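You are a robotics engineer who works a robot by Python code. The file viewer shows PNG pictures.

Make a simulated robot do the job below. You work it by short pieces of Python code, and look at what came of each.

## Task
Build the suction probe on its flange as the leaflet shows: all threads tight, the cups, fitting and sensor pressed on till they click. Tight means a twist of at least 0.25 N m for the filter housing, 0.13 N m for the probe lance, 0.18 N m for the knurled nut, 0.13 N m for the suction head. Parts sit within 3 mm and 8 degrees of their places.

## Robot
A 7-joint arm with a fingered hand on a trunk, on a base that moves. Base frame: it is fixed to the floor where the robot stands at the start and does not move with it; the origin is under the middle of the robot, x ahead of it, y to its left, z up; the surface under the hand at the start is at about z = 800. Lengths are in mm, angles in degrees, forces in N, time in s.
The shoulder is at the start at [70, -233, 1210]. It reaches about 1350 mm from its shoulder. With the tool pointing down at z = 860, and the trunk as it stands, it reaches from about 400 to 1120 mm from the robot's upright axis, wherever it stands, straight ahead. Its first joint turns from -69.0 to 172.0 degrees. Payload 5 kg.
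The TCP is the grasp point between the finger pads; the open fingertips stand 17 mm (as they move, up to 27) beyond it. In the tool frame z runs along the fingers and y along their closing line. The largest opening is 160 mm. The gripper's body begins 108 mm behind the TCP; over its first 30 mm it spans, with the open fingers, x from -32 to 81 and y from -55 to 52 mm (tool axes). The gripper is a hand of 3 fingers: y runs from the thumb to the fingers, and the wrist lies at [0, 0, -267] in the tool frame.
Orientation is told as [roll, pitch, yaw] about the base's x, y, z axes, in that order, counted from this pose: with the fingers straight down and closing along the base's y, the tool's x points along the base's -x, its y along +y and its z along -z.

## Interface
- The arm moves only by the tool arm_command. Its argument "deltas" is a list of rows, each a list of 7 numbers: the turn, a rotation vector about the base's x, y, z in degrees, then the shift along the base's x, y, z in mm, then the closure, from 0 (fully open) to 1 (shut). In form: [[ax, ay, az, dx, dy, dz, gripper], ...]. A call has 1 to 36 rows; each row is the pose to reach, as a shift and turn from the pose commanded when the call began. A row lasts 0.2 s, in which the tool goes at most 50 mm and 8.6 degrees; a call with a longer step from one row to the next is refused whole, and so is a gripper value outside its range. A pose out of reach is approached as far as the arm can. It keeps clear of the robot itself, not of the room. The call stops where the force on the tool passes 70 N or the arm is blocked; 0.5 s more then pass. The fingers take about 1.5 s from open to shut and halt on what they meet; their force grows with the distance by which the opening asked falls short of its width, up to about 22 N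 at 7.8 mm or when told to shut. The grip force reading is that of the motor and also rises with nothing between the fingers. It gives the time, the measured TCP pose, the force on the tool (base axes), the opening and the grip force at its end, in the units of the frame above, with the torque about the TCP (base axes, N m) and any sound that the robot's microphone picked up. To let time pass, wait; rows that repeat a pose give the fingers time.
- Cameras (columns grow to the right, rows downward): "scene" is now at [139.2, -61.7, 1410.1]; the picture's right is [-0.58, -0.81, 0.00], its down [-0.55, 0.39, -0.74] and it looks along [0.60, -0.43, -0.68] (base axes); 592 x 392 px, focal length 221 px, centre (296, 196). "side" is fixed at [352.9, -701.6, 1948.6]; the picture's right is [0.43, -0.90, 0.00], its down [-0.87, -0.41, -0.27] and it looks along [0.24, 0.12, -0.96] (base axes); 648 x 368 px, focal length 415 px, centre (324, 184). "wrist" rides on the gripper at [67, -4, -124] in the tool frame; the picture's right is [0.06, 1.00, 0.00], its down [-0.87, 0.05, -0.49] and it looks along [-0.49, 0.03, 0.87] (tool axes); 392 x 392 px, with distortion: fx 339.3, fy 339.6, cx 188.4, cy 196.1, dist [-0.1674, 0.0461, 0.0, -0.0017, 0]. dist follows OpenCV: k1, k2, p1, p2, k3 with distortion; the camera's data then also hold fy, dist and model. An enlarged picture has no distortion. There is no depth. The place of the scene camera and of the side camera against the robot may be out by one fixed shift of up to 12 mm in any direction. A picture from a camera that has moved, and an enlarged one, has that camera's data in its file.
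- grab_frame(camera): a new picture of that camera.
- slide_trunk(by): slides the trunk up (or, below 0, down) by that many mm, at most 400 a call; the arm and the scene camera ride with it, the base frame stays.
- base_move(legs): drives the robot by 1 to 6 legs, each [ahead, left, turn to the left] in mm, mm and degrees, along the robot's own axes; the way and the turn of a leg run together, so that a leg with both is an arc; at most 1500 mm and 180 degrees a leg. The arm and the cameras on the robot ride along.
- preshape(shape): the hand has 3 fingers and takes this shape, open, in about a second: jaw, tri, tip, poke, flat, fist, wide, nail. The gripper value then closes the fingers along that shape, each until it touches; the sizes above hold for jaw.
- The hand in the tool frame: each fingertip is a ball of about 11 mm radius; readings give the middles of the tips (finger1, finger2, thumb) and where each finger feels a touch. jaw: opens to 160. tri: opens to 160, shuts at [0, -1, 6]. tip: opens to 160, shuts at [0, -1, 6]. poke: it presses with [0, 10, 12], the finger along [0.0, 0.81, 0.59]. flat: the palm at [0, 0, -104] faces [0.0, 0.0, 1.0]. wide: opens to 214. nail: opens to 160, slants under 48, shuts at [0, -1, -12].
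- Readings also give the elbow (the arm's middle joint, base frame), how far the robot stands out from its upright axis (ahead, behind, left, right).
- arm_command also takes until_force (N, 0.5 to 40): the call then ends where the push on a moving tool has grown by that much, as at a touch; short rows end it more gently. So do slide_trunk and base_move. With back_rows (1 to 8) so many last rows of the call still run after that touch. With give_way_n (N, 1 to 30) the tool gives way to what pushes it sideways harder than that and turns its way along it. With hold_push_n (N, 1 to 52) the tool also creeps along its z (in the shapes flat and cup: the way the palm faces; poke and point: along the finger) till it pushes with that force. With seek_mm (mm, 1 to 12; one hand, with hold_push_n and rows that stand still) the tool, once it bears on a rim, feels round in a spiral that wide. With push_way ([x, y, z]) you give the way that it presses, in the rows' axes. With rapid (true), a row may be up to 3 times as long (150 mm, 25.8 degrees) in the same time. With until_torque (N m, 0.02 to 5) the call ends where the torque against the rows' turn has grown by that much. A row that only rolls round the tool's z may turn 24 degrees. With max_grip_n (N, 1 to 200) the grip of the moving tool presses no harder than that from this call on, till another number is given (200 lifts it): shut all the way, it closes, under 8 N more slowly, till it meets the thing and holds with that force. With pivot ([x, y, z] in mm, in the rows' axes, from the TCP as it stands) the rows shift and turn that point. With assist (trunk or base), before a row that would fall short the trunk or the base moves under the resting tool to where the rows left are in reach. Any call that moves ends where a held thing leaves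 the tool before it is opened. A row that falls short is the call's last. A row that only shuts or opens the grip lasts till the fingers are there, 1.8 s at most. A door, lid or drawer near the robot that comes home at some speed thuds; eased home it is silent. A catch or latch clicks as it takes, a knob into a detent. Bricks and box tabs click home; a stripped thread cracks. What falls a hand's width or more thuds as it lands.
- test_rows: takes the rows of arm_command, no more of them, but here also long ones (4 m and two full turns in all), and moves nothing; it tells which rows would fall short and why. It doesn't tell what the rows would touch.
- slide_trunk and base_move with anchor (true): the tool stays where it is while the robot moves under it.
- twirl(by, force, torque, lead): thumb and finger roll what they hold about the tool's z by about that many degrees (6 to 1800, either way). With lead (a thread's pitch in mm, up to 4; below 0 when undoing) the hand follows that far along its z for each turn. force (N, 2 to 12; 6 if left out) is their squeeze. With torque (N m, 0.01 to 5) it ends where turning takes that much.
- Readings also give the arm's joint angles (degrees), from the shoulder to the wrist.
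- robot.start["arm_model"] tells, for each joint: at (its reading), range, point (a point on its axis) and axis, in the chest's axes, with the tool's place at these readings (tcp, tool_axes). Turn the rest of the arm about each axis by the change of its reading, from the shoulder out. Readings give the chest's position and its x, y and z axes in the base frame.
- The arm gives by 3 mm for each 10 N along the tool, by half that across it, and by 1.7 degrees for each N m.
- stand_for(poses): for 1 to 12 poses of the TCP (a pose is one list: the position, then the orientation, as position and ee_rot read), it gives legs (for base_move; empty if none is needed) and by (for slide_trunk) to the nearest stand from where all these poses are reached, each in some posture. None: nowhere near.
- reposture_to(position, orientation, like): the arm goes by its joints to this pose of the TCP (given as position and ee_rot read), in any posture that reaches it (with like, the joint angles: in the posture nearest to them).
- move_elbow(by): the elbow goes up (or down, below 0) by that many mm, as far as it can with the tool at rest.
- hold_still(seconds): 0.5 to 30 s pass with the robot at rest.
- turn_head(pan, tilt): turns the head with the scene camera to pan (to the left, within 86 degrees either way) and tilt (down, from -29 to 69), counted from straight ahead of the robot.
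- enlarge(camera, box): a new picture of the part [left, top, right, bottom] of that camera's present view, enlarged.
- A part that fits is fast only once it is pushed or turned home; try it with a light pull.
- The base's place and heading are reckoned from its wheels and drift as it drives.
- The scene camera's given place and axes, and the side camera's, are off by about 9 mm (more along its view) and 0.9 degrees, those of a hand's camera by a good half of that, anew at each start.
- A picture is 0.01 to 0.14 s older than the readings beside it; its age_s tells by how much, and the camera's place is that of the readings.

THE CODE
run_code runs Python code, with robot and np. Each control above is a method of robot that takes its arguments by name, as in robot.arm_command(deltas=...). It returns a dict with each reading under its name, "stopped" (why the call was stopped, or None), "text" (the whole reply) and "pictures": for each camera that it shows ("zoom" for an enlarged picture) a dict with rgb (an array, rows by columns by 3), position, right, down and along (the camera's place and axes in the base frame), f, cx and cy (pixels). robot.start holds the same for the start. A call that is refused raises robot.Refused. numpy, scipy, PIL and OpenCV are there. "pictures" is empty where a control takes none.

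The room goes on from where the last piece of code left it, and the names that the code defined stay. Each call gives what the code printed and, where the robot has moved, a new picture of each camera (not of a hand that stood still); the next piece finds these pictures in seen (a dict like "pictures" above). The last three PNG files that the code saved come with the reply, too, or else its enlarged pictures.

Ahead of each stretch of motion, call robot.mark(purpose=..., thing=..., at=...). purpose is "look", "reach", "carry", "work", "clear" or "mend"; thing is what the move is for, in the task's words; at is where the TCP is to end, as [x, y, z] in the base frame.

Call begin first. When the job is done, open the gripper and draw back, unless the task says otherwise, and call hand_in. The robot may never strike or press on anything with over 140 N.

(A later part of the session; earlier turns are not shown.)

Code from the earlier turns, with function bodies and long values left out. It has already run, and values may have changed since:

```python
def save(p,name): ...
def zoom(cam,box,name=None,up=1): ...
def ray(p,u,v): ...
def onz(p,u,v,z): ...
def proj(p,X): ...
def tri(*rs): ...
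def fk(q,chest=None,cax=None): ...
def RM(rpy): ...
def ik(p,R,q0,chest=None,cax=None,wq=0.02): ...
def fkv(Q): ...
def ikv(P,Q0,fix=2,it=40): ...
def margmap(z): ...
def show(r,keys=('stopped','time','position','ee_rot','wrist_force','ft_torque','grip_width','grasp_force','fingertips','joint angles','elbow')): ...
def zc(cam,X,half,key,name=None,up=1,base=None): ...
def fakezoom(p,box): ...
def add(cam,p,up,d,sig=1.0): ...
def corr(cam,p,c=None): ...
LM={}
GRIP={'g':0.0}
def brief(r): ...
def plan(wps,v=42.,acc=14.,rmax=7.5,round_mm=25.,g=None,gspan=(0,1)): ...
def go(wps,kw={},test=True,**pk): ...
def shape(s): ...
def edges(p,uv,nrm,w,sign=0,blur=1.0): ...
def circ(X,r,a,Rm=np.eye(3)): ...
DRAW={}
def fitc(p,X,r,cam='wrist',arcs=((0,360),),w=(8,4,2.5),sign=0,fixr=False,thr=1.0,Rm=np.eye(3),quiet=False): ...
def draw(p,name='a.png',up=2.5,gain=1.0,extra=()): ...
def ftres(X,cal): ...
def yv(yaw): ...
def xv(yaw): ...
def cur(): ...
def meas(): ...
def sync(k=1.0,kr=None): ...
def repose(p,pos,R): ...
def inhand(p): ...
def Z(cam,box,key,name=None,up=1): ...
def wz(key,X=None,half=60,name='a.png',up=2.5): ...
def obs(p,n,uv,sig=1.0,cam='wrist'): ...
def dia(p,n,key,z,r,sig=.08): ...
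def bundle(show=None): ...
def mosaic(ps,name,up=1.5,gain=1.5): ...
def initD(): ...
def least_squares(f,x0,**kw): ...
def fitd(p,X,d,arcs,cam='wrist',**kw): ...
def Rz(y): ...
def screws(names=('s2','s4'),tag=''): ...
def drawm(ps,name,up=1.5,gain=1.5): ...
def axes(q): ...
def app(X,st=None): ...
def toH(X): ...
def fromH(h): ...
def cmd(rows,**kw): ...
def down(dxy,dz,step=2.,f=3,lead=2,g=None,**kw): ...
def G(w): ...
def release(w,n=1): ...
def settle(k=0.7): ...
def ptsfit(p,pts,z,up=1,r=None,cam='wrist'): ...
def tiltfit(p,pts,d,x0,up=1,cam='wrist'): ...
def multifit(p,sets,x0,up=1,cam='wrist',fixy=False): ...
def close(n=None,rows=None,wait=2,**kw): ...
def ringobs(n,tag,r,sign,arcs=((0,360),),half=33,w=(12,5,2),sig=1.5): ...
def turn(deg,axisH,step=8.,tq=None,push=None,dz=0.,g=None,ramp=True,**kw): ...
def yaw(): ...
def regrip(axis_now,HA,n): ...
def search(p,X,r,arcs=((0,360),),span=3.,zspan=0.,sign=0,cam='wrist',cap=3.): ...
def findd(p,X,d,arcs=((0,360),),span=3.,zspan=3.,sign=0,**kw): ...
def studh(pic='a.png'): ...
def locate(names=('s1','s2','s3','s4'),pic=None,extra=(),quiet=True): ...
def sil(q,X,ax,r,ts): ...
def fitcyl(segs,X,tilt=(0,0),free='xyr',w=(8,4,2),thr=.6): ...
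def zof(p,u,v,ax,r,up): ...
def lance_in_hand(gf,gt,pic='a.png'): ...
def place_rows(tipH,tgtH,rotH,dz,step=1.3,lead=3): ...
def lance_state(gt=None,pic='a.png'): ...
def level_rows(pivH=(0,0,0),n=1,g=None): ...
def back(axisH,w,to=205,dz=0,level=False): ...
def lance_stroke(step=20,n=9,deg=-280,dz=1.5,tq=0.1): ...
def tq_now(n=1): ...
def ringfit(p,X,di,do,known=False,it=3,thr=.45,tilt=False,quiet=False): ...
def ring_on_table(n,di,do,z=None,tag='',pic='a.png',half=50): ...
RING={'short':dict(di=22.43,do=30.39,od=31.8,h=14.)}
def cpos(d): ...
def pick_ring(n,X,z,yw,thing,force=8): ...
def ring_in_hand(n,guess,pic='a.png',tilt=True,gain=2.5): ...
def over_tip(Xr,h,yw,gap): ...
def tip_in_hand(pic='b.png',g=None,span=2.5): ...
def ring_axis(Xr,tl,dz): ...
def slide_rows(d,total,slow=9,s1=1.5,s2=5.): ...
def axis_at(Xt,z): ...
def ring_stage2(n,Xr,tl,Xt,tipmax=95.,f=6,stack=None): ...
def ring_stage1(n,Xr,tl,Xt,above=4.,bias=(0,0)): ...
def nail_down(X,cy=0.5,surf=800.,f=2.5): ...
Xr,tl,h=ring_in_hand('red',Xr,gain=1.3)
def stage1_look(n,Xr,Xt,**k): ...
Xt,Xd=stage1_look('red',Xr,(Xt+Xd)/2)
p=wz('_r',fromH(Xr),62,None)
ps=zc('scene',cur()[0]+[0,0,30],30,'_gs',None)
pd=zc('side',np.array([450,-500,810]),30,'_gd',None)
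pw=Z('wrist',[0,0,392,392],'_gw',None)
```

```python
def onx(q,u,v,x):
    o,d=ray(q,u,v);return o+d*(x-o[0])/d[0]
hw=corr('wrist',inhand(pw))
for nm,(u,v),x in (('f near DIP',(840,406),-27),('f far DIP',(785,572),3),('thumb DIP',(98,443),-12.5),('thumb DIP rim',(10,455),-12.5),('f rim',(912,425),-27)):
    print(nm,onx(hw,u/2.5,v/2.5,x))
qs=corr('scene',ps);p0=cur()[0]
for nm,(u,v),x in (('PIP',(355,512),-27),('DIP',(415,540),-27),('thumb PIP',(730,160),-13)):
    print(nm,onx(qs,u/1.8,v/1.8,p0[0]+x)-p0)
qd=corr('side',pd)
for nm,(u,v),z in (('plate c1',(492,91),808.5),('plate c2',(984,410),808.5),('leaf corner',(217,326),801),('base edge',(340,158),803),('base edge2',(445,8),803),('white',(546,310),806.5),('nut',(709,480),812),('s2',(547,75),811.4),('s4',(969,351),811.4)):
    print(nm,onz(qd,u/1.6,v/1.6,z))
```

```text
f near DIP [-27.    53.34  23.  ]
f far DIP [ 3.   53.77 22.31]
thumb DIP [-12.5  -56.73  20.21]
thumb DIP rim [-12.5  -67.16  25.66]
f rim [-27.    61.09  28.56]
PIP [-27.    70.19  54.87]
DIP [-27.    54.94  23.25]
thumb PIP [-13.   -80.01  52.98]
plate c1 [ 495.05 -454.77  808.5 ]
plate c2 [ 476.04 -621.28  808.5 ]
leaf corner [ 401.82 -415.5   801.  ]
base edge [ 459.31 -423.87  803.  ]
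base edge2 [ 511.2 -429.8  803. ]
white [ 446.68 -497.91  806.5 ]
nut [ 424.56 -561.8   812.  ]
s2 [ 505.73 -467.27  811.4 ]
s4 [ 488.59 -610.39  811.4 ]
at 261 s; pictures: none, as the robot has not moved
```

```python
def hand_spheres(w,shape='nail'):
    s=(w-45)/2;S=[]
    def seg(a,b,r0,r1):
        for t in np.linspace(0,1,9): S.append(np.r_[np.array(a)*(1-t)+np.array(b)*t,r0*(1-t)+r1*t])
    for x in (-15,15):
        seg((x,32+s,12.3),(x,53.5+s*.9,22.7),11,12.5);seg((x,53.5+s*.9,22.7),(x,70+s*.6,55),12.5,15);seg((x,70+s*.6,55),(x,40,115),15,15)
    seg((0,-34-s,12.6),(0,-56.7-s*.9,20.2),11,13);seg((0,-56.7-s*.9,20.2),(0,-80-s*.6,53),13,16);seg((0,-80-s*.6,53),(0,-42,115),16,16)
    seg((-30,-4,135),(-72,-4,126),14,20);seg((0,0,140),(0,0,260),56,48)
    return np.array(S)
ang=np.arctan2(-621.28+454.77,476.04-495.05);eu=np.array([np.cos(ang),np.sin(ang),0]);ev=np.array([-eu[1],eu[0],0])
def dbox(P,c,A,hs):
    q=np.abs((P-c)@A.T)-hs;return np.linalg.norm(np.maximum(q,0),axis=1)+np.minimum(q.max(1),0)
def dcyl(P,c,r,z0,z1):
    q=np.c_[np.linalg.norm(P[:,:2]-c[:2],axis=1)-r,np.abs(P[:,2]-(z0+z1)/2)-(z1-z0)/2];return np.linalg.norm(np.maximum(q,0),axis=1)+np.minimum(q.max(1),0)
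Af=np.array([eu,ev,[0,0,1]])
la=np.array([402,-415.5,801.]);lb=np.array([551,-434,1061.]);lu=np.array([47,414,0.]);lu/=np.linalg.norm(lu);lv=(lb-la);lv-=lu*(lv@lu);Ll=np.linalg.norm(lv);lv/=Ll
Al=np.array([lu,lv,np.cross(lu,lv)])
def clear(T,yw,S,nut=True):
    P=np.array(T)+S[:,:3]@Rz(yw).T;r=S[:,3];out={}
    c=np.array([544,-544.5,804.3]);out['plate']=(dbox(P,c,Af,np.array([84,59.3,4.5]))-r).min()
    out['block']=(dbox(P,np.array([544,-544.5,822.]),Af,np.array([70,32,14.6]))-r).min()
    out['leaf']=(dbox(P,la+lu*208+lv*Ll/2,Al,np.array([210,Ll/2+2,3]))-r).min()
    lw=np.array([lu[1],-lu[0],0]);out['lbase']=(dbox(P,la+lu*208+lw*95,np.array([lu,lw,[0,0,1]]),np.array([210,97,3]))-r).min()
    if nut: out['nut']=(dcyl(P,LM['nut'],18.7,800,812)-r).min()
    out['lance']=(dcyl(P,LM['tip'],19,836,1038)-r).min()
    return out
S=hand_spheres(36)
for yw in range(-100,240,10):
    T=LM['white1']-1.2*yv(yw);T[2]=798.7;c=clear(T,yw,S);print(yw,'min %.1f'%min(c.values()),{k:round(v,1) for k,v in c.items()})
```

```text
-100 min -6.7 {'plate': np.float64(-3.0), 'block': np.float64(-3.0), 'leaf': np.float64(-6.7), 'lbase': np.float64(50.7), 'nut': np.float64(33.6), 'lance': np.float64(6.4)}
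-90 min -3.5 {'plate': np.float64(-3.3), 'block': np.float64(-3.5), 'leaf': np.float64(4.2), 'lbase': np.float64(44.5), 'nut': np.float64(34.5), 'lance': np.float64(10.5)}
-80 min -3.9 {'plate': np.float64(-3.9), 'block': np.float64(-3.9), 'leaf': np.float64(15.1), 'lbase': np.float64(37.2), 'nut': np.float64(28.7), 'lance': np.float64(18.6)}
-70 min -3.9 {'plate': np.float64(-3.9), 'block': np.float64(-2.7), 'leaf': np.float64(21.9), 'lbase': np.float64(30.9), 'nut': np.float64(21.6), 'lance': np.float64(28.9)}
-60 min -3.4 {'plate': np.float64(-3.4), 'block': np.float64(0.2), 'leaf': np.float64(22.0), 'lbase': np.float64(25.6), 'nut': np.float64(13.3), 'lance': np.float64(33.6)}
-50 min -2.2 {'plate': np.float64(-2.2), 'block': np.float64(4.6), 'leaf': np.float64(18.6), 'lbase': np.float64(21.6), 'nut': np.float64(4.5), 'lance': np.float64(33.5)}
-40 min -3.2 {'plate': np.float64(-0.1), 'block': np.float64(12.1), 'leaf': np.float64(12.8), 'lbase': np.float64(18.9), 'nut': np.float64(-3.2), 'lance': np.float64(33.3)}
-30 min -6.7 {'plate': np.float64(3.3), 'block': np.float64(21.7), 'leaf': np.float64(6.9), 'lbase': np.float64(17.5), 'nut': np.float64(-6.7), 'lance': np.float64(33.1)}
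-20 min -7.5 {'plate': np.float64(8.5), 'block': np.float64(31.9), 'leaf': np.float64(1.2), 'lbase': np.float64(17.3), 'nut': np.float64(-7.5), 'lance': np.float64(32.9)}
-10 min -6.9 {'plate': np.float64(14.8), 'block': np.float64(40.8), 'leaf': np.float64(-4.1), 'lbase': np.float64(18.4), 'nut': np.float64(-6.9), 'lance': np.float64(32.6)}
0 min -4.3 {'plate': np.float64(19.9), 'block': np.float64(46.8), 'leaf': np.float64(-4.3), 'lbase': np.float64(18.0), 'nut': np.float64(-4.3), 'lance': np.float64(32.5)}
10 min -0.4 {'plate': np.float64(16.2), 'block': np.float64(34.0), 'leaf': np.float64(-0.4), 'lbase': np.float64(17.3), 'nut': np.float64(2.9), 'lance': np.float64(32.3)}
20 min -5.6 {'plate': np.float64(8.2), 'block': np.float64(22.1), 'leaf': np.float64(-5.6), 'lbase': np.float64(17.8), 'nut': np.float64(11.7), 'lance': np.float64(32.1)}
30 min -2.4 {'plate': np.float64(1.7), 'block': np.float64(11.8), 'leaf': np.float64(-2.4), 'lbase': np.float64(19.6), 'nut': np.float64(20.1), 'lance': np.float64(26.8)}
40 min -2.3 {'plate': np.float64(-2.3), 'block': np.float64(3.2), 'leaf': np.float64(5.6), 'lbase': np.float64(22.7), 'nut': np.float64(27.5), 'lance': np.float64(13.7)}
50 min -3.9 {'plate': np.float64(-3.9), 'block': np.float64(-3.3), 'leaf': np.float64(15.5), 'lbase': np.float64(27.0), 'nut': np.float64(33.5), 'lance': np.float64(2.4)}
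60 min -7.8 {'plate': np.float64(-4.9), 'block': np.float64(-7.8), 'leaf': np.float64(21.4), 'lbase': np.float64(32.6), 'nut': np.float64(34.6), 'lance': np.float64(-4.7)}
70 min -11.0 {'plate': np.float64(-5.5), 'block': np.float64(-11.0), 'leaf': np.float64(21.2), 'lbase': np.float64(39.3), 'nut': np.float64(29.3), 'lance': np.float64(-4.2)}
80 min -11.9 {'plate': np.float64(-5.7), 'block': np.float64(-11.9), 'leaf': np.float64(21.0), 'lbase': np.float64(46.8), 'nut': np.float64(24.1), 'lance': np.float64(3.7)}
90 min -11.8 {'plate': np.float64(-5.7), 'block': np.float64(-11.8), 'leaf': np.float64(20.8), 'lbase': np.float64(52.1), 'nut': np.float64(19.1), 'lance': np.float64(15.4)}
100 min -10.3 {'plate': np.float64(-5.3), 'block': np.float64(-10.3), 'leaf': np.float64(20.6), 'lbase': np.float64(48.1), 'nut': np.float64(13.7), 'lance': np.float64(28.6)}
110 min -6.5 {'plate': np.float64(-4.6), 'block': np.float64(-6.5), 'leaf': np.float64(20.4), 'lbase': np.float64(39.4), 'nut': np.float64(7.5), 'lance': np.float64(31.4)}
120 min -3.4 {'plate': np.float64(-3.4), 'block': np.float64(0.9), 'leaf': np.float64(20.2), 'lbase': np.float64(31.6), 'nut': np.float64(1.2), 'lance': np.float64(19.3)}
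130 min -3.1 {'plate': np.float64(-1.4), 'block': np.float64(12.6), 'leaf': np.float64(20.1), 'lbase': np.float64(25.0), 'nut': np.float64(-3.1), 'lance': np.float64(8.3)}
140 min -4.6 {'plate': np.float64(3.5), 'block': np.float64(24.6), 'leaf': np.float64(20.0), 'lbase': np.float64(19.8), 'nut': np.float64(-4.6), 'lance': np.float64(0.1)}
150 min -4.0 {'plate': np.float64(10.6), 'block': np.float64(36.4), 'leaf': np.float64(13.3), 'lbase': np.float64(16.0), 'nut': np.float64(-4.0), 'lance': np.float64(-3.2)}
160 min -1.9 {'plate': np.float64(19.0), 'block': np.float64(47.1), 'leaf': np.float64(5.5), 'lbase': np.float64(13.7), 'nut': np.float64(-1.9), 'lance': np.float64(-0.2)}
170 min -3.8 {'plate': np.float64(18.4), 'block': np.float64(44.8), 'leaf': np.float64(-2.2), 'lbase': np.float64(12.7), 'nut': np.float64(-3.8), 'lance': np.float64(7.9)}
180 min -9.5 {'plate': np.float64(12.9), 'block': np.float64(34.6), 'leaf': np.float64(-9.5), 'lbase': np.float64(12.9), 'nut': np.float64(-4.6), 'lance': np.float64(18.8)}
190 min -16.6 {'plate': np.float64(6.8), 'block': np.float64(24.8), 'leaf': np.float64(-16.6), 'lbase': np.float64(14.3), 'nut': np.float64(-3.6), 'lance': np.float64(30.9)}
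200 min -8.4 {'plate': np.float64(2.1), 'block': np.float64(16.1), 'leaf': np.float64(-8.4), 'lbase': np.float64(17.0), 'nut': np.float64(0.2), 'lance': np.float64(27.5)}
210 min -0.9 {'plate': np.float64(-0.9), 'block': np.float64(8.8), 'leaf': np.float64(3.3), 'lbase': np.float64(21.2), 'nut': np.float64(6.2), 'lance': np.float64(17.4)}
220 min -2.6 {'plate': np.float64(-2.6), 'block': np.float64(3.1), 'leaf': np.float64(8.4), 'lbase': np.float64(26.8), 'nut': np.float64(12.6), 'lance': np.float64(9.7)}
230 min -3.6 {'plate': np.float64(-3.6), 'block': np.float64(-0.9), 'leaf': np.float64(-3.0), 'lbase': np.float64(33.8), 'nut': np.float64(18.2), 'lance': np.float64(6.3)}
at 261 s; pictures: none, as the robot has not moved
```

```python
S=hand_spheres(31)
fm=lambda c:' '.join('%s %.1f'%(k,v) for k,v in c.items())
for yw in list(range(-56,-36,3))+[33,36,39,42]:
    T=LM['white1']-2.2*yv(yw);T[2]=798.7;c=clear(T,yw,S);print(yw,fm(c))
def path_clear(rows,nut=True,skip=()):
    p0,_=cur();y0=yaw();out=[];prev=np.r_[np.zeros(6),GRIP['g']];worst={}
    for r_ in rows:
        for t in (.5,1):
            q=prev*(1-t)+np.array(r_)*t;c=clear(p0+q[3:6],y0+q[2],hand_spheres(160*(1-q[6])),nut)
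            for k,v in c.items():
                if k not in skip and (k not in worst or v<worst[k][0]): worst[k]=(round(float(v),1),np.round(p0+q[3:6]).tolist(),round(y0+q[2]))
        prev=np.array(r_)
    return worst
yw=-47;T=LM['white1']-2.2*yv(yw);T[2]=836
p0=cur()[0]
wps=[(p0+[-50,0,8],0),((462,-545,935),-12),((448,-528,880),-40),(T,yw)]
rows=plan(wps,v=36,acc=12,round_mm=12,g=G(31),gspan=(.45,.9));print(len(rows));print(path_clear(rows))
print(robot.test_rows(deltas=np.round(rows,3).tolist())['text'])
```

```text
-56 plate -1.9 block 3.5 leaf 22.8 lbase 25.7 nut 9.8 lance 34.1
-53 plate -1.5 block 4.8 leaf 20.9 lbase 24.6 nut 7.2 lance 34.0
-50 plate -1.1 block 6.3 leaf 19.3 lbase 23.7 nut 4.7 lance 33.9
-47 plate -0.6 block 7.9 leaf 17.6 lbase 22.8 nut 2.2 lance 33.8
-44 plate -0.0 block 9.8 leaf 15.8 lbase 22.0 nut -0.1 lance 33.7
-41 plate 0.7 block 12.1 leaf 14.2 lbase 21.4 nut -2.2 lance 33.6
-38 plate 1.5 block 14.7 leaf 12.4 lbase 20.9 nut -4.0 lance 33.5
33 plate 0.7 block 9.3 leaf 1.1 lbase 22.5 nut 22.4 lance 22.9
36 plate -0.6 block 6.7 leaf 3.2 lbase 23.3 nut 24.6 lance 19.0
39 plate -1.6 block 4.3 leaf 5.6 lbase 24.3 nut 26.7 lance 15.2
42 plate -2.4 block 2.2 leaf 8.3 lbase 25.3 nut 28.7 lance 11.5
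10
{'plate': (31.8, [445.0, -499.0, 836.0], -47), 'block': (24.3, [445.0, -499.0, 836.0], -47), 'leaf': (10.1, [445.0, -499.0, 836.0], -47), 'lbase': (50.2, [445.0, -499.0, 836.0], -47), 'nut': (32.2, [445.0, -499.0, 836.0], -47), 'lance': (-10.9, [538.0, -546.0, 943.0], 0)}
every row is in reach
fingertips at the last pose, as now bent (base frame): [[458.0, -466.0, 847.0], [478.0, -488.0, 847.0], [420.0, -522.0, 848.0]]
at 261 s; pictures: scene, wrist, side
```

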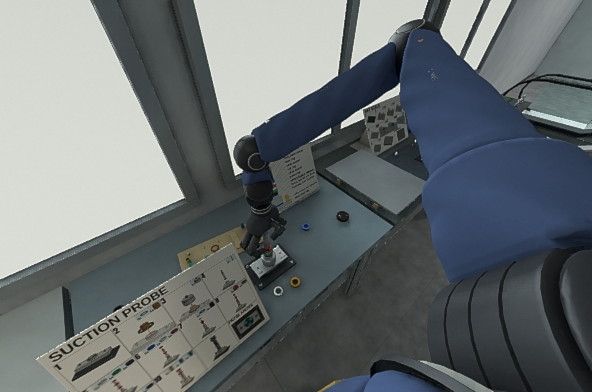

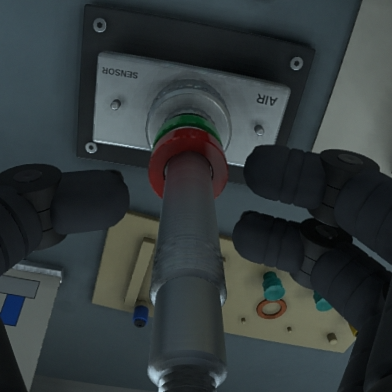

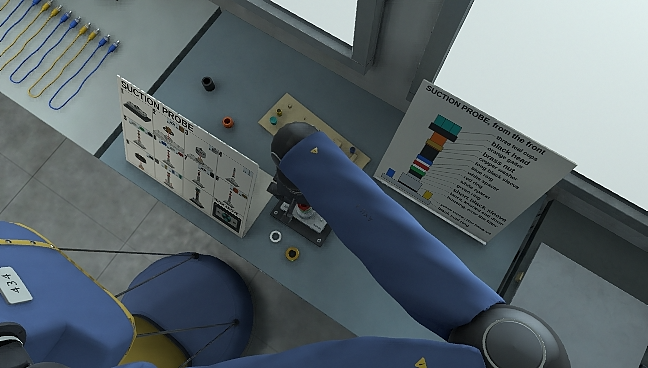

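```python
T[2]=830
wps=[(p0+[-50,0,8],0),((462,-545,935),-12),((448,-530,878),-40),(T,yw)]
robot.mark(purpose='reach',thing='white spacer',at=T.tolist())
r=go(wps,v=32,acc=10,round_mm=12,g=G(31),gspan=(.4,.85))
settle()
p,X,di,do=ring_on_table('white1',22.3,30.6,806.5,half=60)
draw(p,'a.png',2,1.5);print(toH(X))
ps=zc('scene',cur()[0]+[0,0,30],34,'_gs',None);draw(ps,'b.png',1.8,1.6)
```

```text
time: 264.1 | position: [446.8, -498.9, 831.6] | ee_rot: [-0.3, -0.2, -47.0] | wrist_force: [-0.1, 0.2, -0.1] | ft_torque: [0.02, -0.01, 0.04] | grip_width: 30.9 | grasp_force: 0.0 | fingertips: [[14.7, 26.4, -11.8], [-15.3, 25.2, -12.2], [-0.4, -27.8, -12.7]] | joint angles: [90.1, 44.6, -125.4, 132.6, -62.9, -23.1, 119.3] | elbow: [402.6, -871.3, 1385.1] | joints allow a turn about the tool's z of: [50.0, -290.0]
   meas-cmd [1.76 0.32 1.6 ] [-0.35  0.08 -0.  ] stopped: None
settle [ 1.57 -0.01  1.04] -> [ 446.14 -499.23  830.73]
ring [ 446.96 -497.63  806.5 ] di 22.61 do 30.75 tilt [0. 0.] good 0.68
[ -0.61   1.69 -24.23]
at 264 s; pictures: scene, wrist, side, a.png, b.png
```

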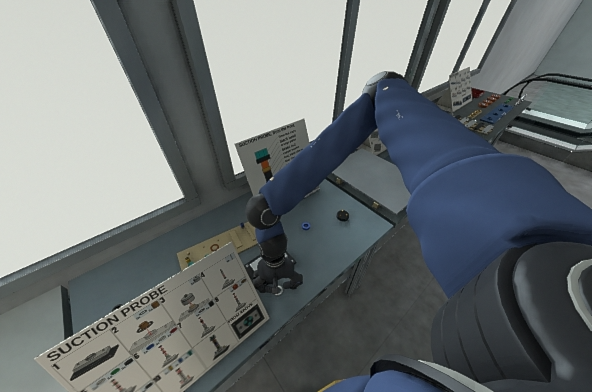

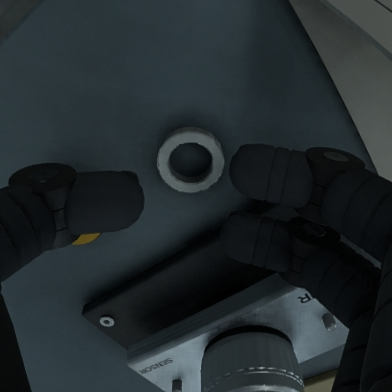

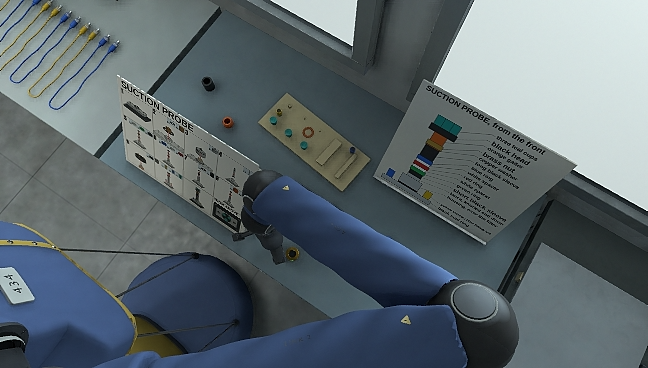

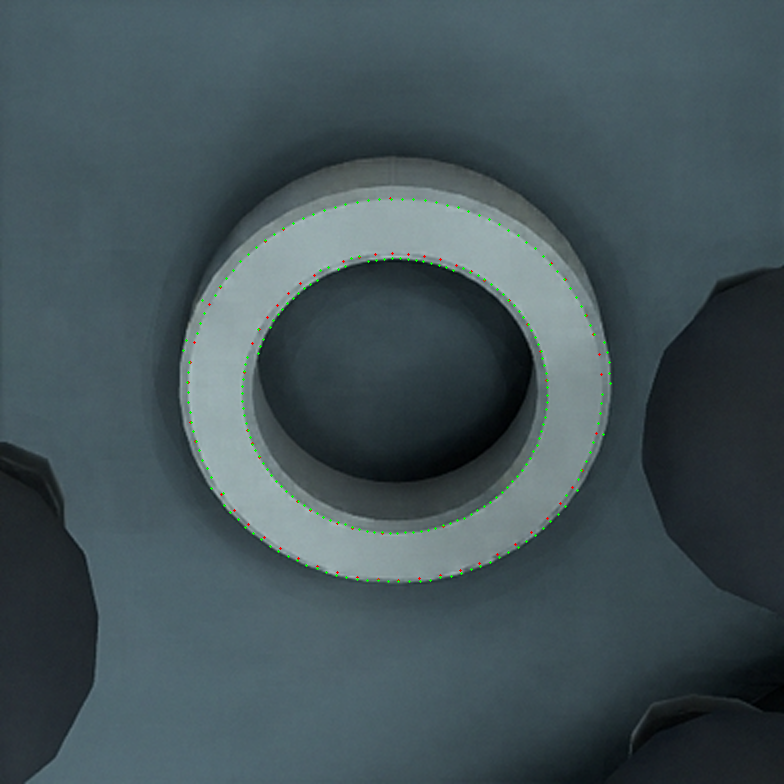

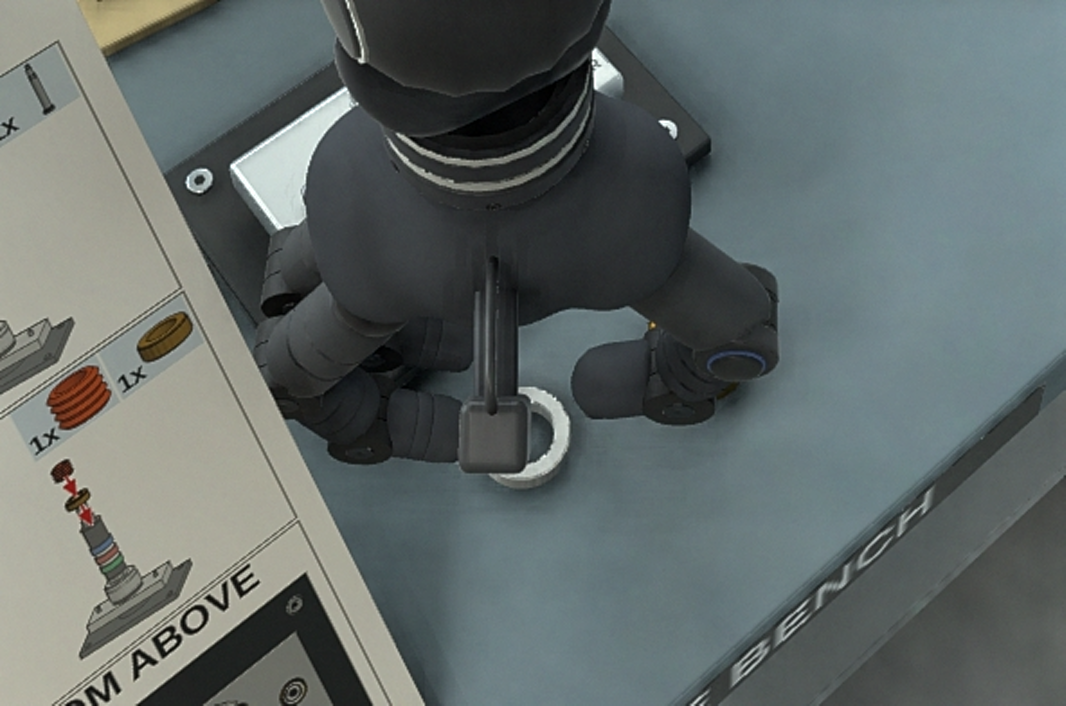

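```python
r=nail_down(X,1.9,f=3)
Xr,tl,h=ring_in_hand('white',toH(X),tilt=False,gain=1.6)
```

```text
time: 266.4 | position: [444.5, -498.8, 802.3] | ee_rot: [-0.1, -0.2, -47.0] | wrist_force: [0.0, 0.1, 1.7] | ft_torque: [0.0, -0.04, 0.01] | grip_width: 30.9 | grasp_force: 0.0 | fingertips: [[14.8, 25.6, -9.9], [-14.6, 25.7, -12.7], [-0.4, -27.8, -12.7]] | touch: [-, [-18.2, 44.9, -7.9], -] | joint angles: [84.2, 45.5, -122.5, 129.8, -63.2, -26.0, 116.2] | elbow: [393.5, -876.3, 1348.1] | joints allow a turn about the tool's z of: [50.0, -290.0] | stopped in row 9: the force on the tool changed by as much as was asked; the commanded pose now lies on the row's line, as far along as the tool got
   meas-cmd [-1.07  0.13  5.1 ] [-0.21 -0.06 -0.  ] stopped: stopped in row 9: the force on the tool changed by as much as was asked; the commanded pose now lies on the row's line, as far along as the tool got
ring [-0.25  2.39  4.97] di 22.30 do 30.60 tilt [0. 0.] good 0.67
at 266 s; pictures: scene, wrist, side, a.png
```

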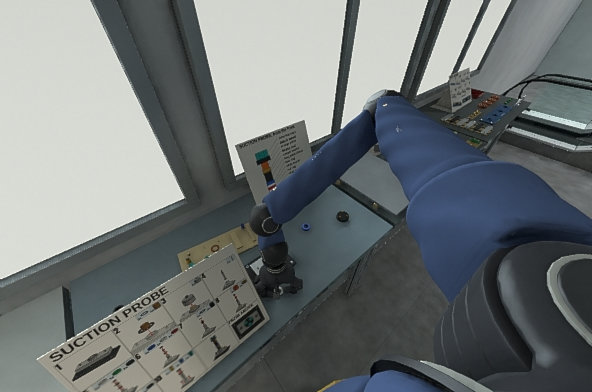

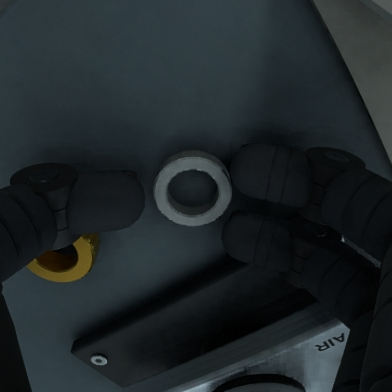

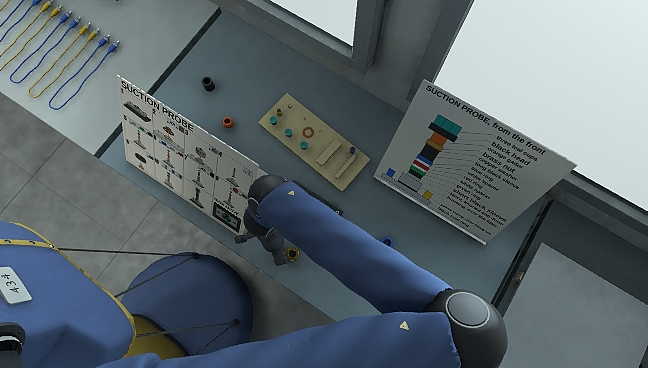

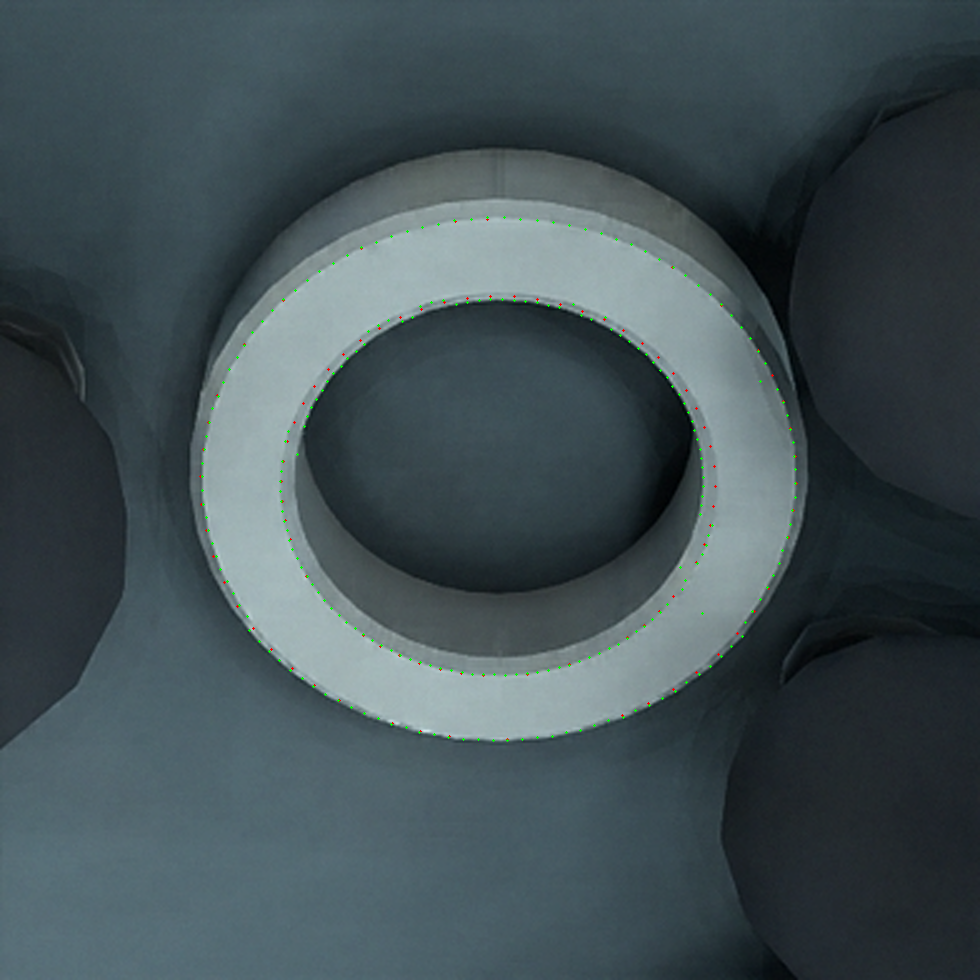

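```python
g=GRIP['g']
r=cmd([[0,0,0,-3,0,0,g],[0,0,0,-6,0,-1.2,g],[0,0,0,-7,0,-2.6,g],[0,0,0,-7,0,-4,g],[0,0,0,-7,0,-5,g]],until_force=3)
Xr,tl,h=ring_in_hand('white',np.array([0.5,3.5,7.5]),tilt=False,gain=1.6)
```

```text
time: 267.4 | position: [440.7, -498.9, 801.7] | ee_rot: [-0.1, -0.1, -47.0] | wrist_force: [-0.6, 0.2, 0.3] | ft_torque: [-0.02, 0.02, 0.0] | grip_width: 30.6 | grasp_force: 0.1 | fingertips: [[14.8, 25.6, -9.9], [-14.6, 25.7, -12.7], [-0.4, -27.8, -12.7]] | joint angles: [84.1, 45.6, -122.5, 130.1, -63.4, -26.3, 116.5] | elbow: [392.8, -881.2, 1344.8] | joints allow a turn about the tool's z of: [50.0, -290.0] | stopped in row 3: the force on the tool changed by as much as was asked; the commanded pose now lies on the row's line, as far along as the tool got
   meas-cmd [2.13 0.03 4.4 ] [-0.14  0.   -0.  ] stopped: stopped in row 3: the force on the tool changed by as much as was asked; the commanded pose now lies on the row's line, as far along as the tool got
ring [0.43 2.3  5.15] di 22.30 do 30.60 tilt [0. 0.] good 0.70
at 267 s; pictures: scene, wrist, side, a.png
```

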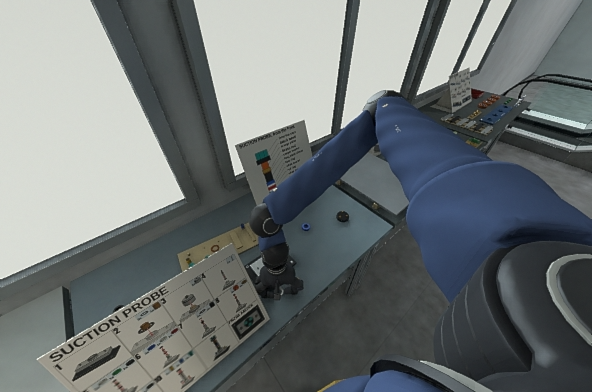

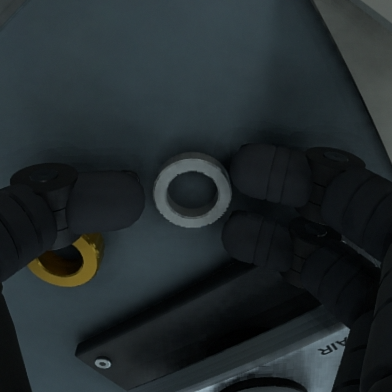

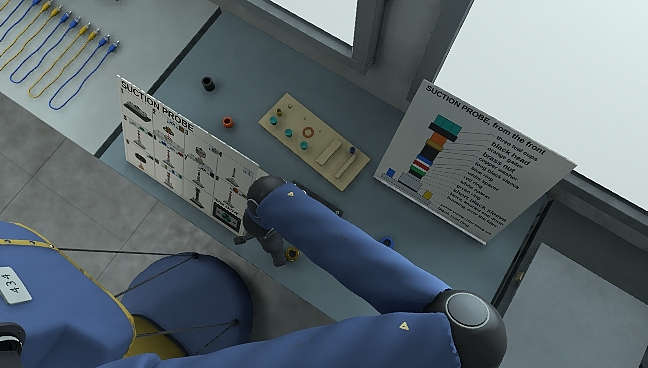

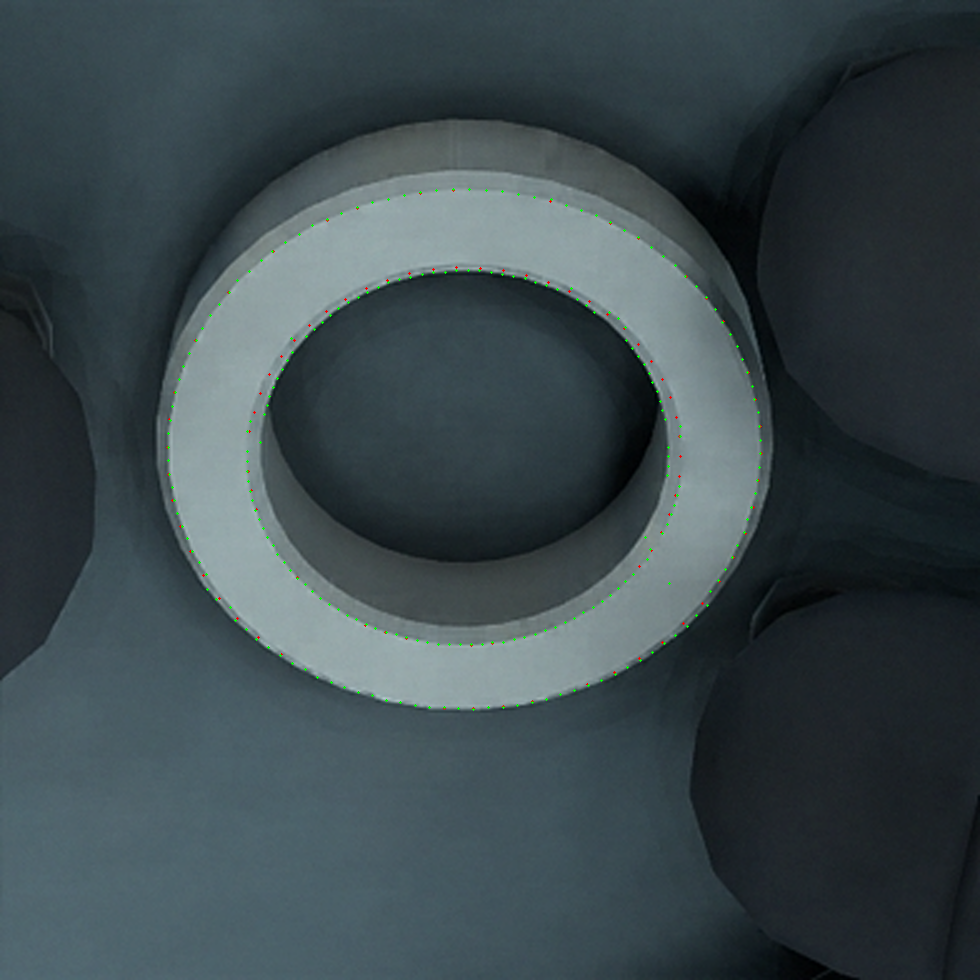

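```python
g=GRIP['g']
r=cmd([[0,0,0,-2.5,0,0,g],[0,0,0,-5,0,0,g],[0,0,0,-6,0,0,g],[0,0,0,-6,0,0,g],[0,0,0,-6,0,0,g]],hold_push_n=3)
Xr,tl,h=ring_in_hand('white',np.array([0.5,2.5,7.]),tilt=False,gain=1.6)
```

```text
time: 268.6 | position: [435.2, -498.6, 798.2] | ee_rot: [-0.1, -0.2, -47.0] | wrist_force: [0.3, -0.6, 3.2] | mean force: [-0.11, 0.64, 0.6] | ft_torque: [0.04, -0.01, -0.02] | grip_width: 30.7 | grasp_force: 0.1 | fingertips: [[14.6, 25.5, -12.0], [-14.6, 25.7, -12.7], [-0.4, -27.8, -12.7]] | touch: [[16.3, 19.1, -1.0], [-14.1, 19.0, -0.8], -] | joint angles: [83.5, 45.7, -122.6, 130.5, -63.3, -27.1, 116.6] | elbow: [390.7, -881.0, 1345.0] | joints allow a turn about the tool's z of: [50.0, -290.0]
   meas-cmd [ 2.63  0.33 -3.5 ] [-0.21 -0.06 -0.  ] stopped: None
ring [3.   3.12 7.56] di 22.30 do 30.60 tilt [0. 0.] good 0.72
at 269 s; pictures: scene, wrist, side, a.png
```

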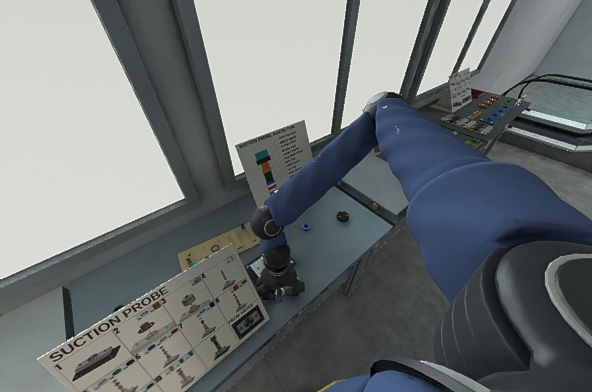

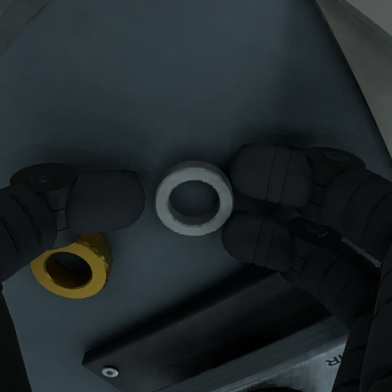

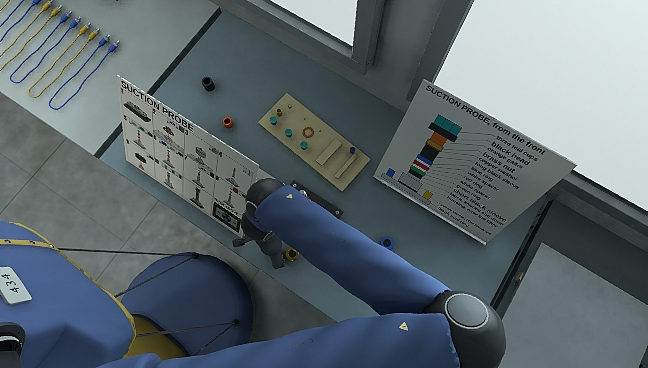

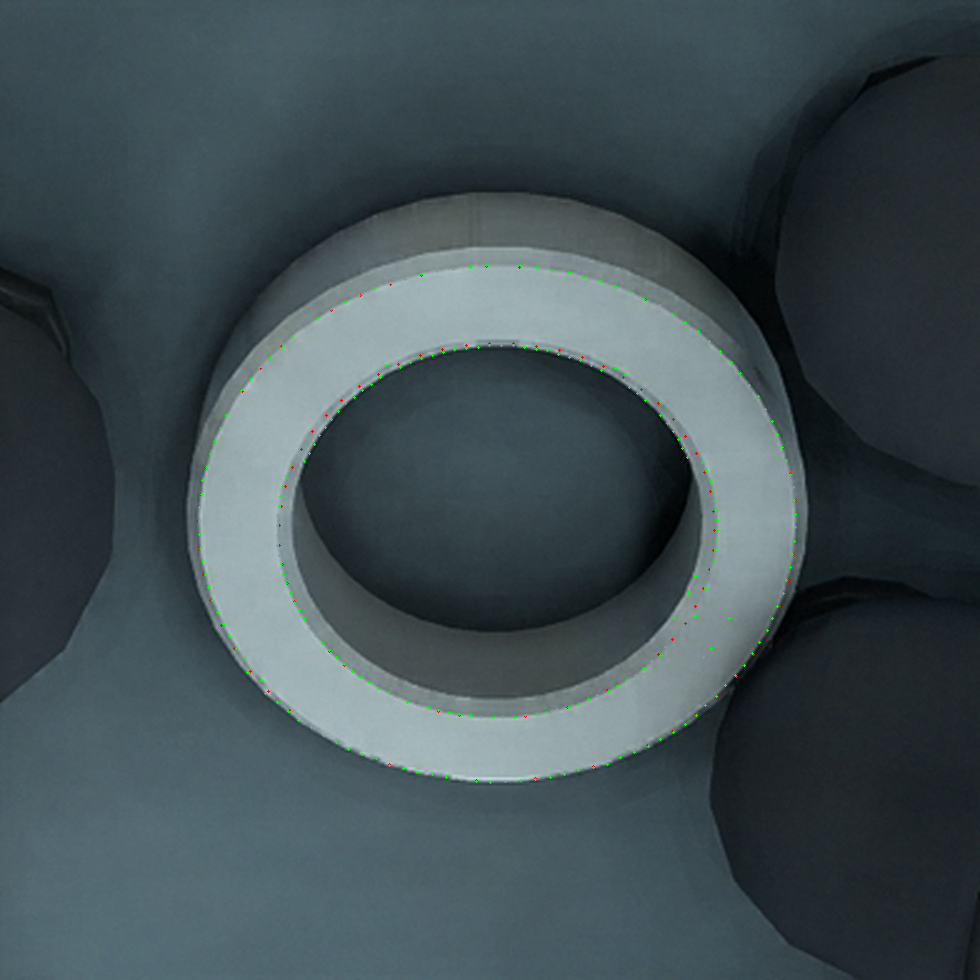

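```python
d=2.0*xv(yaw())
r=cmd([[0,0,0,d[0],d[1],0,GRIP['g']]]+[[0,0,0,d[0],d[1],0,1.0]]*3,max_grip_n=6,hold_push_n=3)
Xr,tl,h=ring_in_hand('white',np.array([0.5,0.5,8.]),gain=1.6)
```

```text
time: 270.1 | position: [436.6, -499.8, 799.3] | ee_rot: [-0.1, -0.2, -47.0] | wrist_force: [-0.7, 1.4, 2.9] | mean force: [0.13, 0.4, 2.89] | ft_torque: [0.03, -0.05, 0.03] | grip_width: 21.3 | grasp_force: 5.9 | fingertips: [[14.6, 20.3, -12.0], [-15.1, 20.7, -11.8], [0.1, -22.9, -14.0]] | touch: [[10.0, 13.5, -3.7], [-11.5, 16.0, -4.4], [0.3, -13.5, -10.1]] | joint angles: [83.5, 45.9, -122.6, 130.4, -63.2, -27.0, 116.2] | elbow: [391.1, -880.7, 1340.9] | joints allow a turn about the tool's z of: [50.0, -290.0]
   meas-cmd [0.04 0.26 1.1 ] [-0.21 -0.06 -0.  ] stopped: None
ring [1.33 0.63 7.99] di 22.30 do 30.60 tilt [ 0.22 -1.15] good 0.46
at 270 s; pictures: scene, wrist, side, a.png
```

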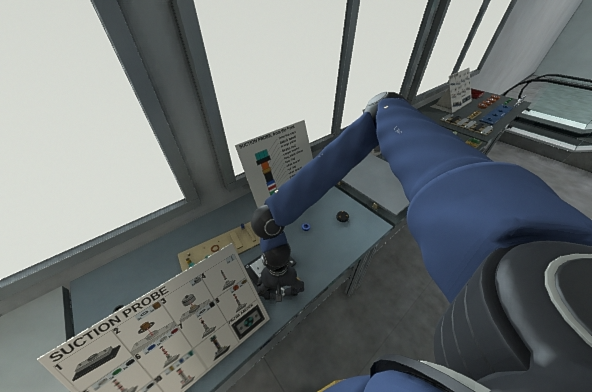

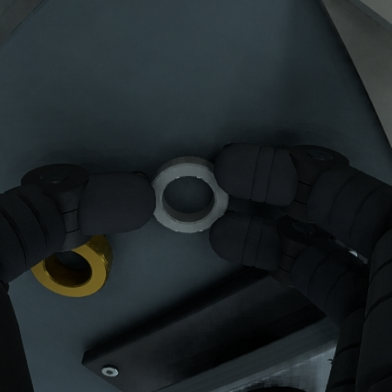

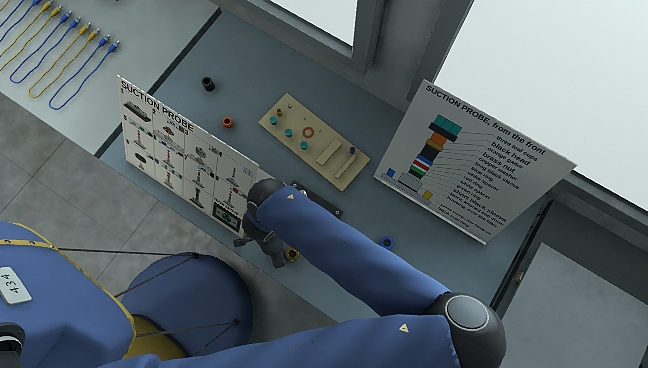

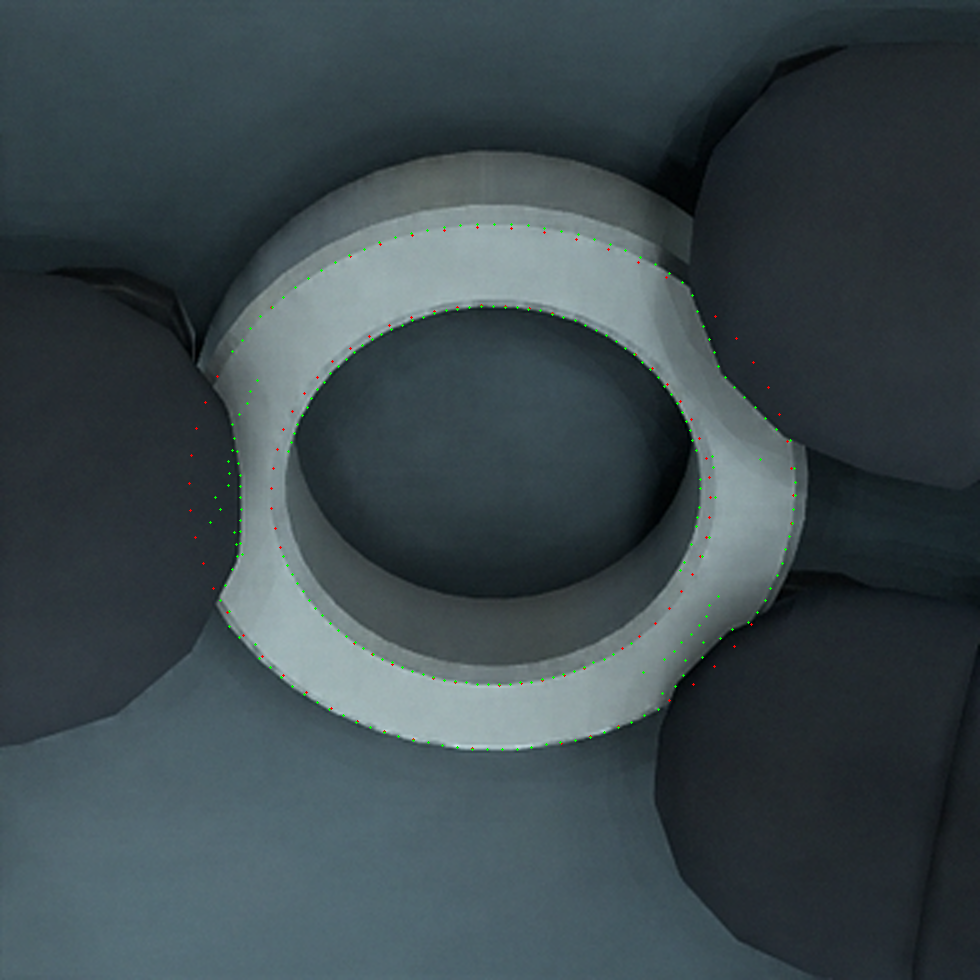

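```python
T=over_tip(Xr,6.5,0,5.5);p0=cur()[0]
wps=[(p0+[0,0,28],yaw()),((442,-545,900),-35),((462,-565,1030),-8),((492,-558,1068),0),((538,-546,1064),0),(T,0)]
pk=dict(v=44,acc=8,round_mm=12)
def path_clear(rows,nut=True,skip=(),w=None):
    p0,_=cur();y0=yaw();out=[];prev=np.r_[np.zeros(6),GRIP['g']];worst={}
    for r_ in rows:
        for t in (.5,1):
            q=prev*(1-t)+np.array(r_)*t;c=clear(p0+q[3:6],y0+q[2],hand_spheres(w or 160*(1-q[6])),nut)
            for k,v in c.items():
                if k not in skip and (k not in worst or v<worst[k][0]): worst[k]=(round(float(v),1),np.round(p0+q[3:6]).tolist(),round(y0+q[2]))
        prev=np.array(r_)
    return worst
rows=plan(wps,**pk);c=path_clear(rows,w=22);print(len(rows),c)
if c['leaf'][0]>8 and c['lance'][0]>0:
    robot.mark(purpose='carry',thing='white spacer',at=T.tolist())
    r=go(wps,**pk)
    settle();locate()
    Xr,tl,h=ring_in_hand('white',Xr,gain=1.3)
    Xt,Xd=tip_in_hand()
```

```text
14 {'plate': (8.8, [437.0, -500.0, 803.0], -47), 'block': (19.0, [437.0, -500.0, 803.0], -47), 'leaf': (13.7, [437.0, -501.0, 821.0], -47), 'lbase': (29.2, [437.0, -500.0, 803.0], -47), 'nut': (8.3, [437.0, -500.0, 803.0], -47), 'lance': (5.5, [543.0, -545.0, 1041.0], 0)}
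time: 273.4 | position: [542.8, -545.7, 1038.7] | ee_rot: [0.0, -0.3, -0.2] | wrist_force: [1.2, 0.0, -0.4] | ft_torque: [-0.04, 0.04, -0.03] | grip_width: 21.0 | grasp_force: 6.2 | fingertips: [[14.6, 20.3, -12.0], [-15.1, 20.7, -11.8], [-0.8, -22.8, -14.1]] | touch: [[8.7, 11.8, -4.3], [-9.5, 13.8, -5.5], [0.0, -14.3, -9.0]] | joint angles: [110.5, 49.8, -117.7, 131.2, -72.7, 1.8, 68.7] | elbow: [347.7, -899.9, 1527.8] | joints allow a turn about the tool's z of: [100.0, -240.0]
   meas-cmd [ 0.17 -0.59 -2.68] [-0.  -0.3 -0.2] stopped: None
settle [ 0.37 -0.85 -1.85] -> [ 542.89 -545.7  1040.09]
station [ 0.05  0.19  0.39 -0.02 -0.04  0.06] ['s1', 's2', 's3', 's4'] res 1.0473843027055711
ring [0.87 0.9  8.35] di 22.30 do 30.60 tilt [0.52 0.39] good 0.44
tip: screws [ 0.67  1.24 -2.5 ] circle at that z [ 1.83  1.13 -2.5 ] by its size [ 1.75  1.12 -2.36]
at 273 s; pictures: scene, wrist, side, a.png, b.png
```

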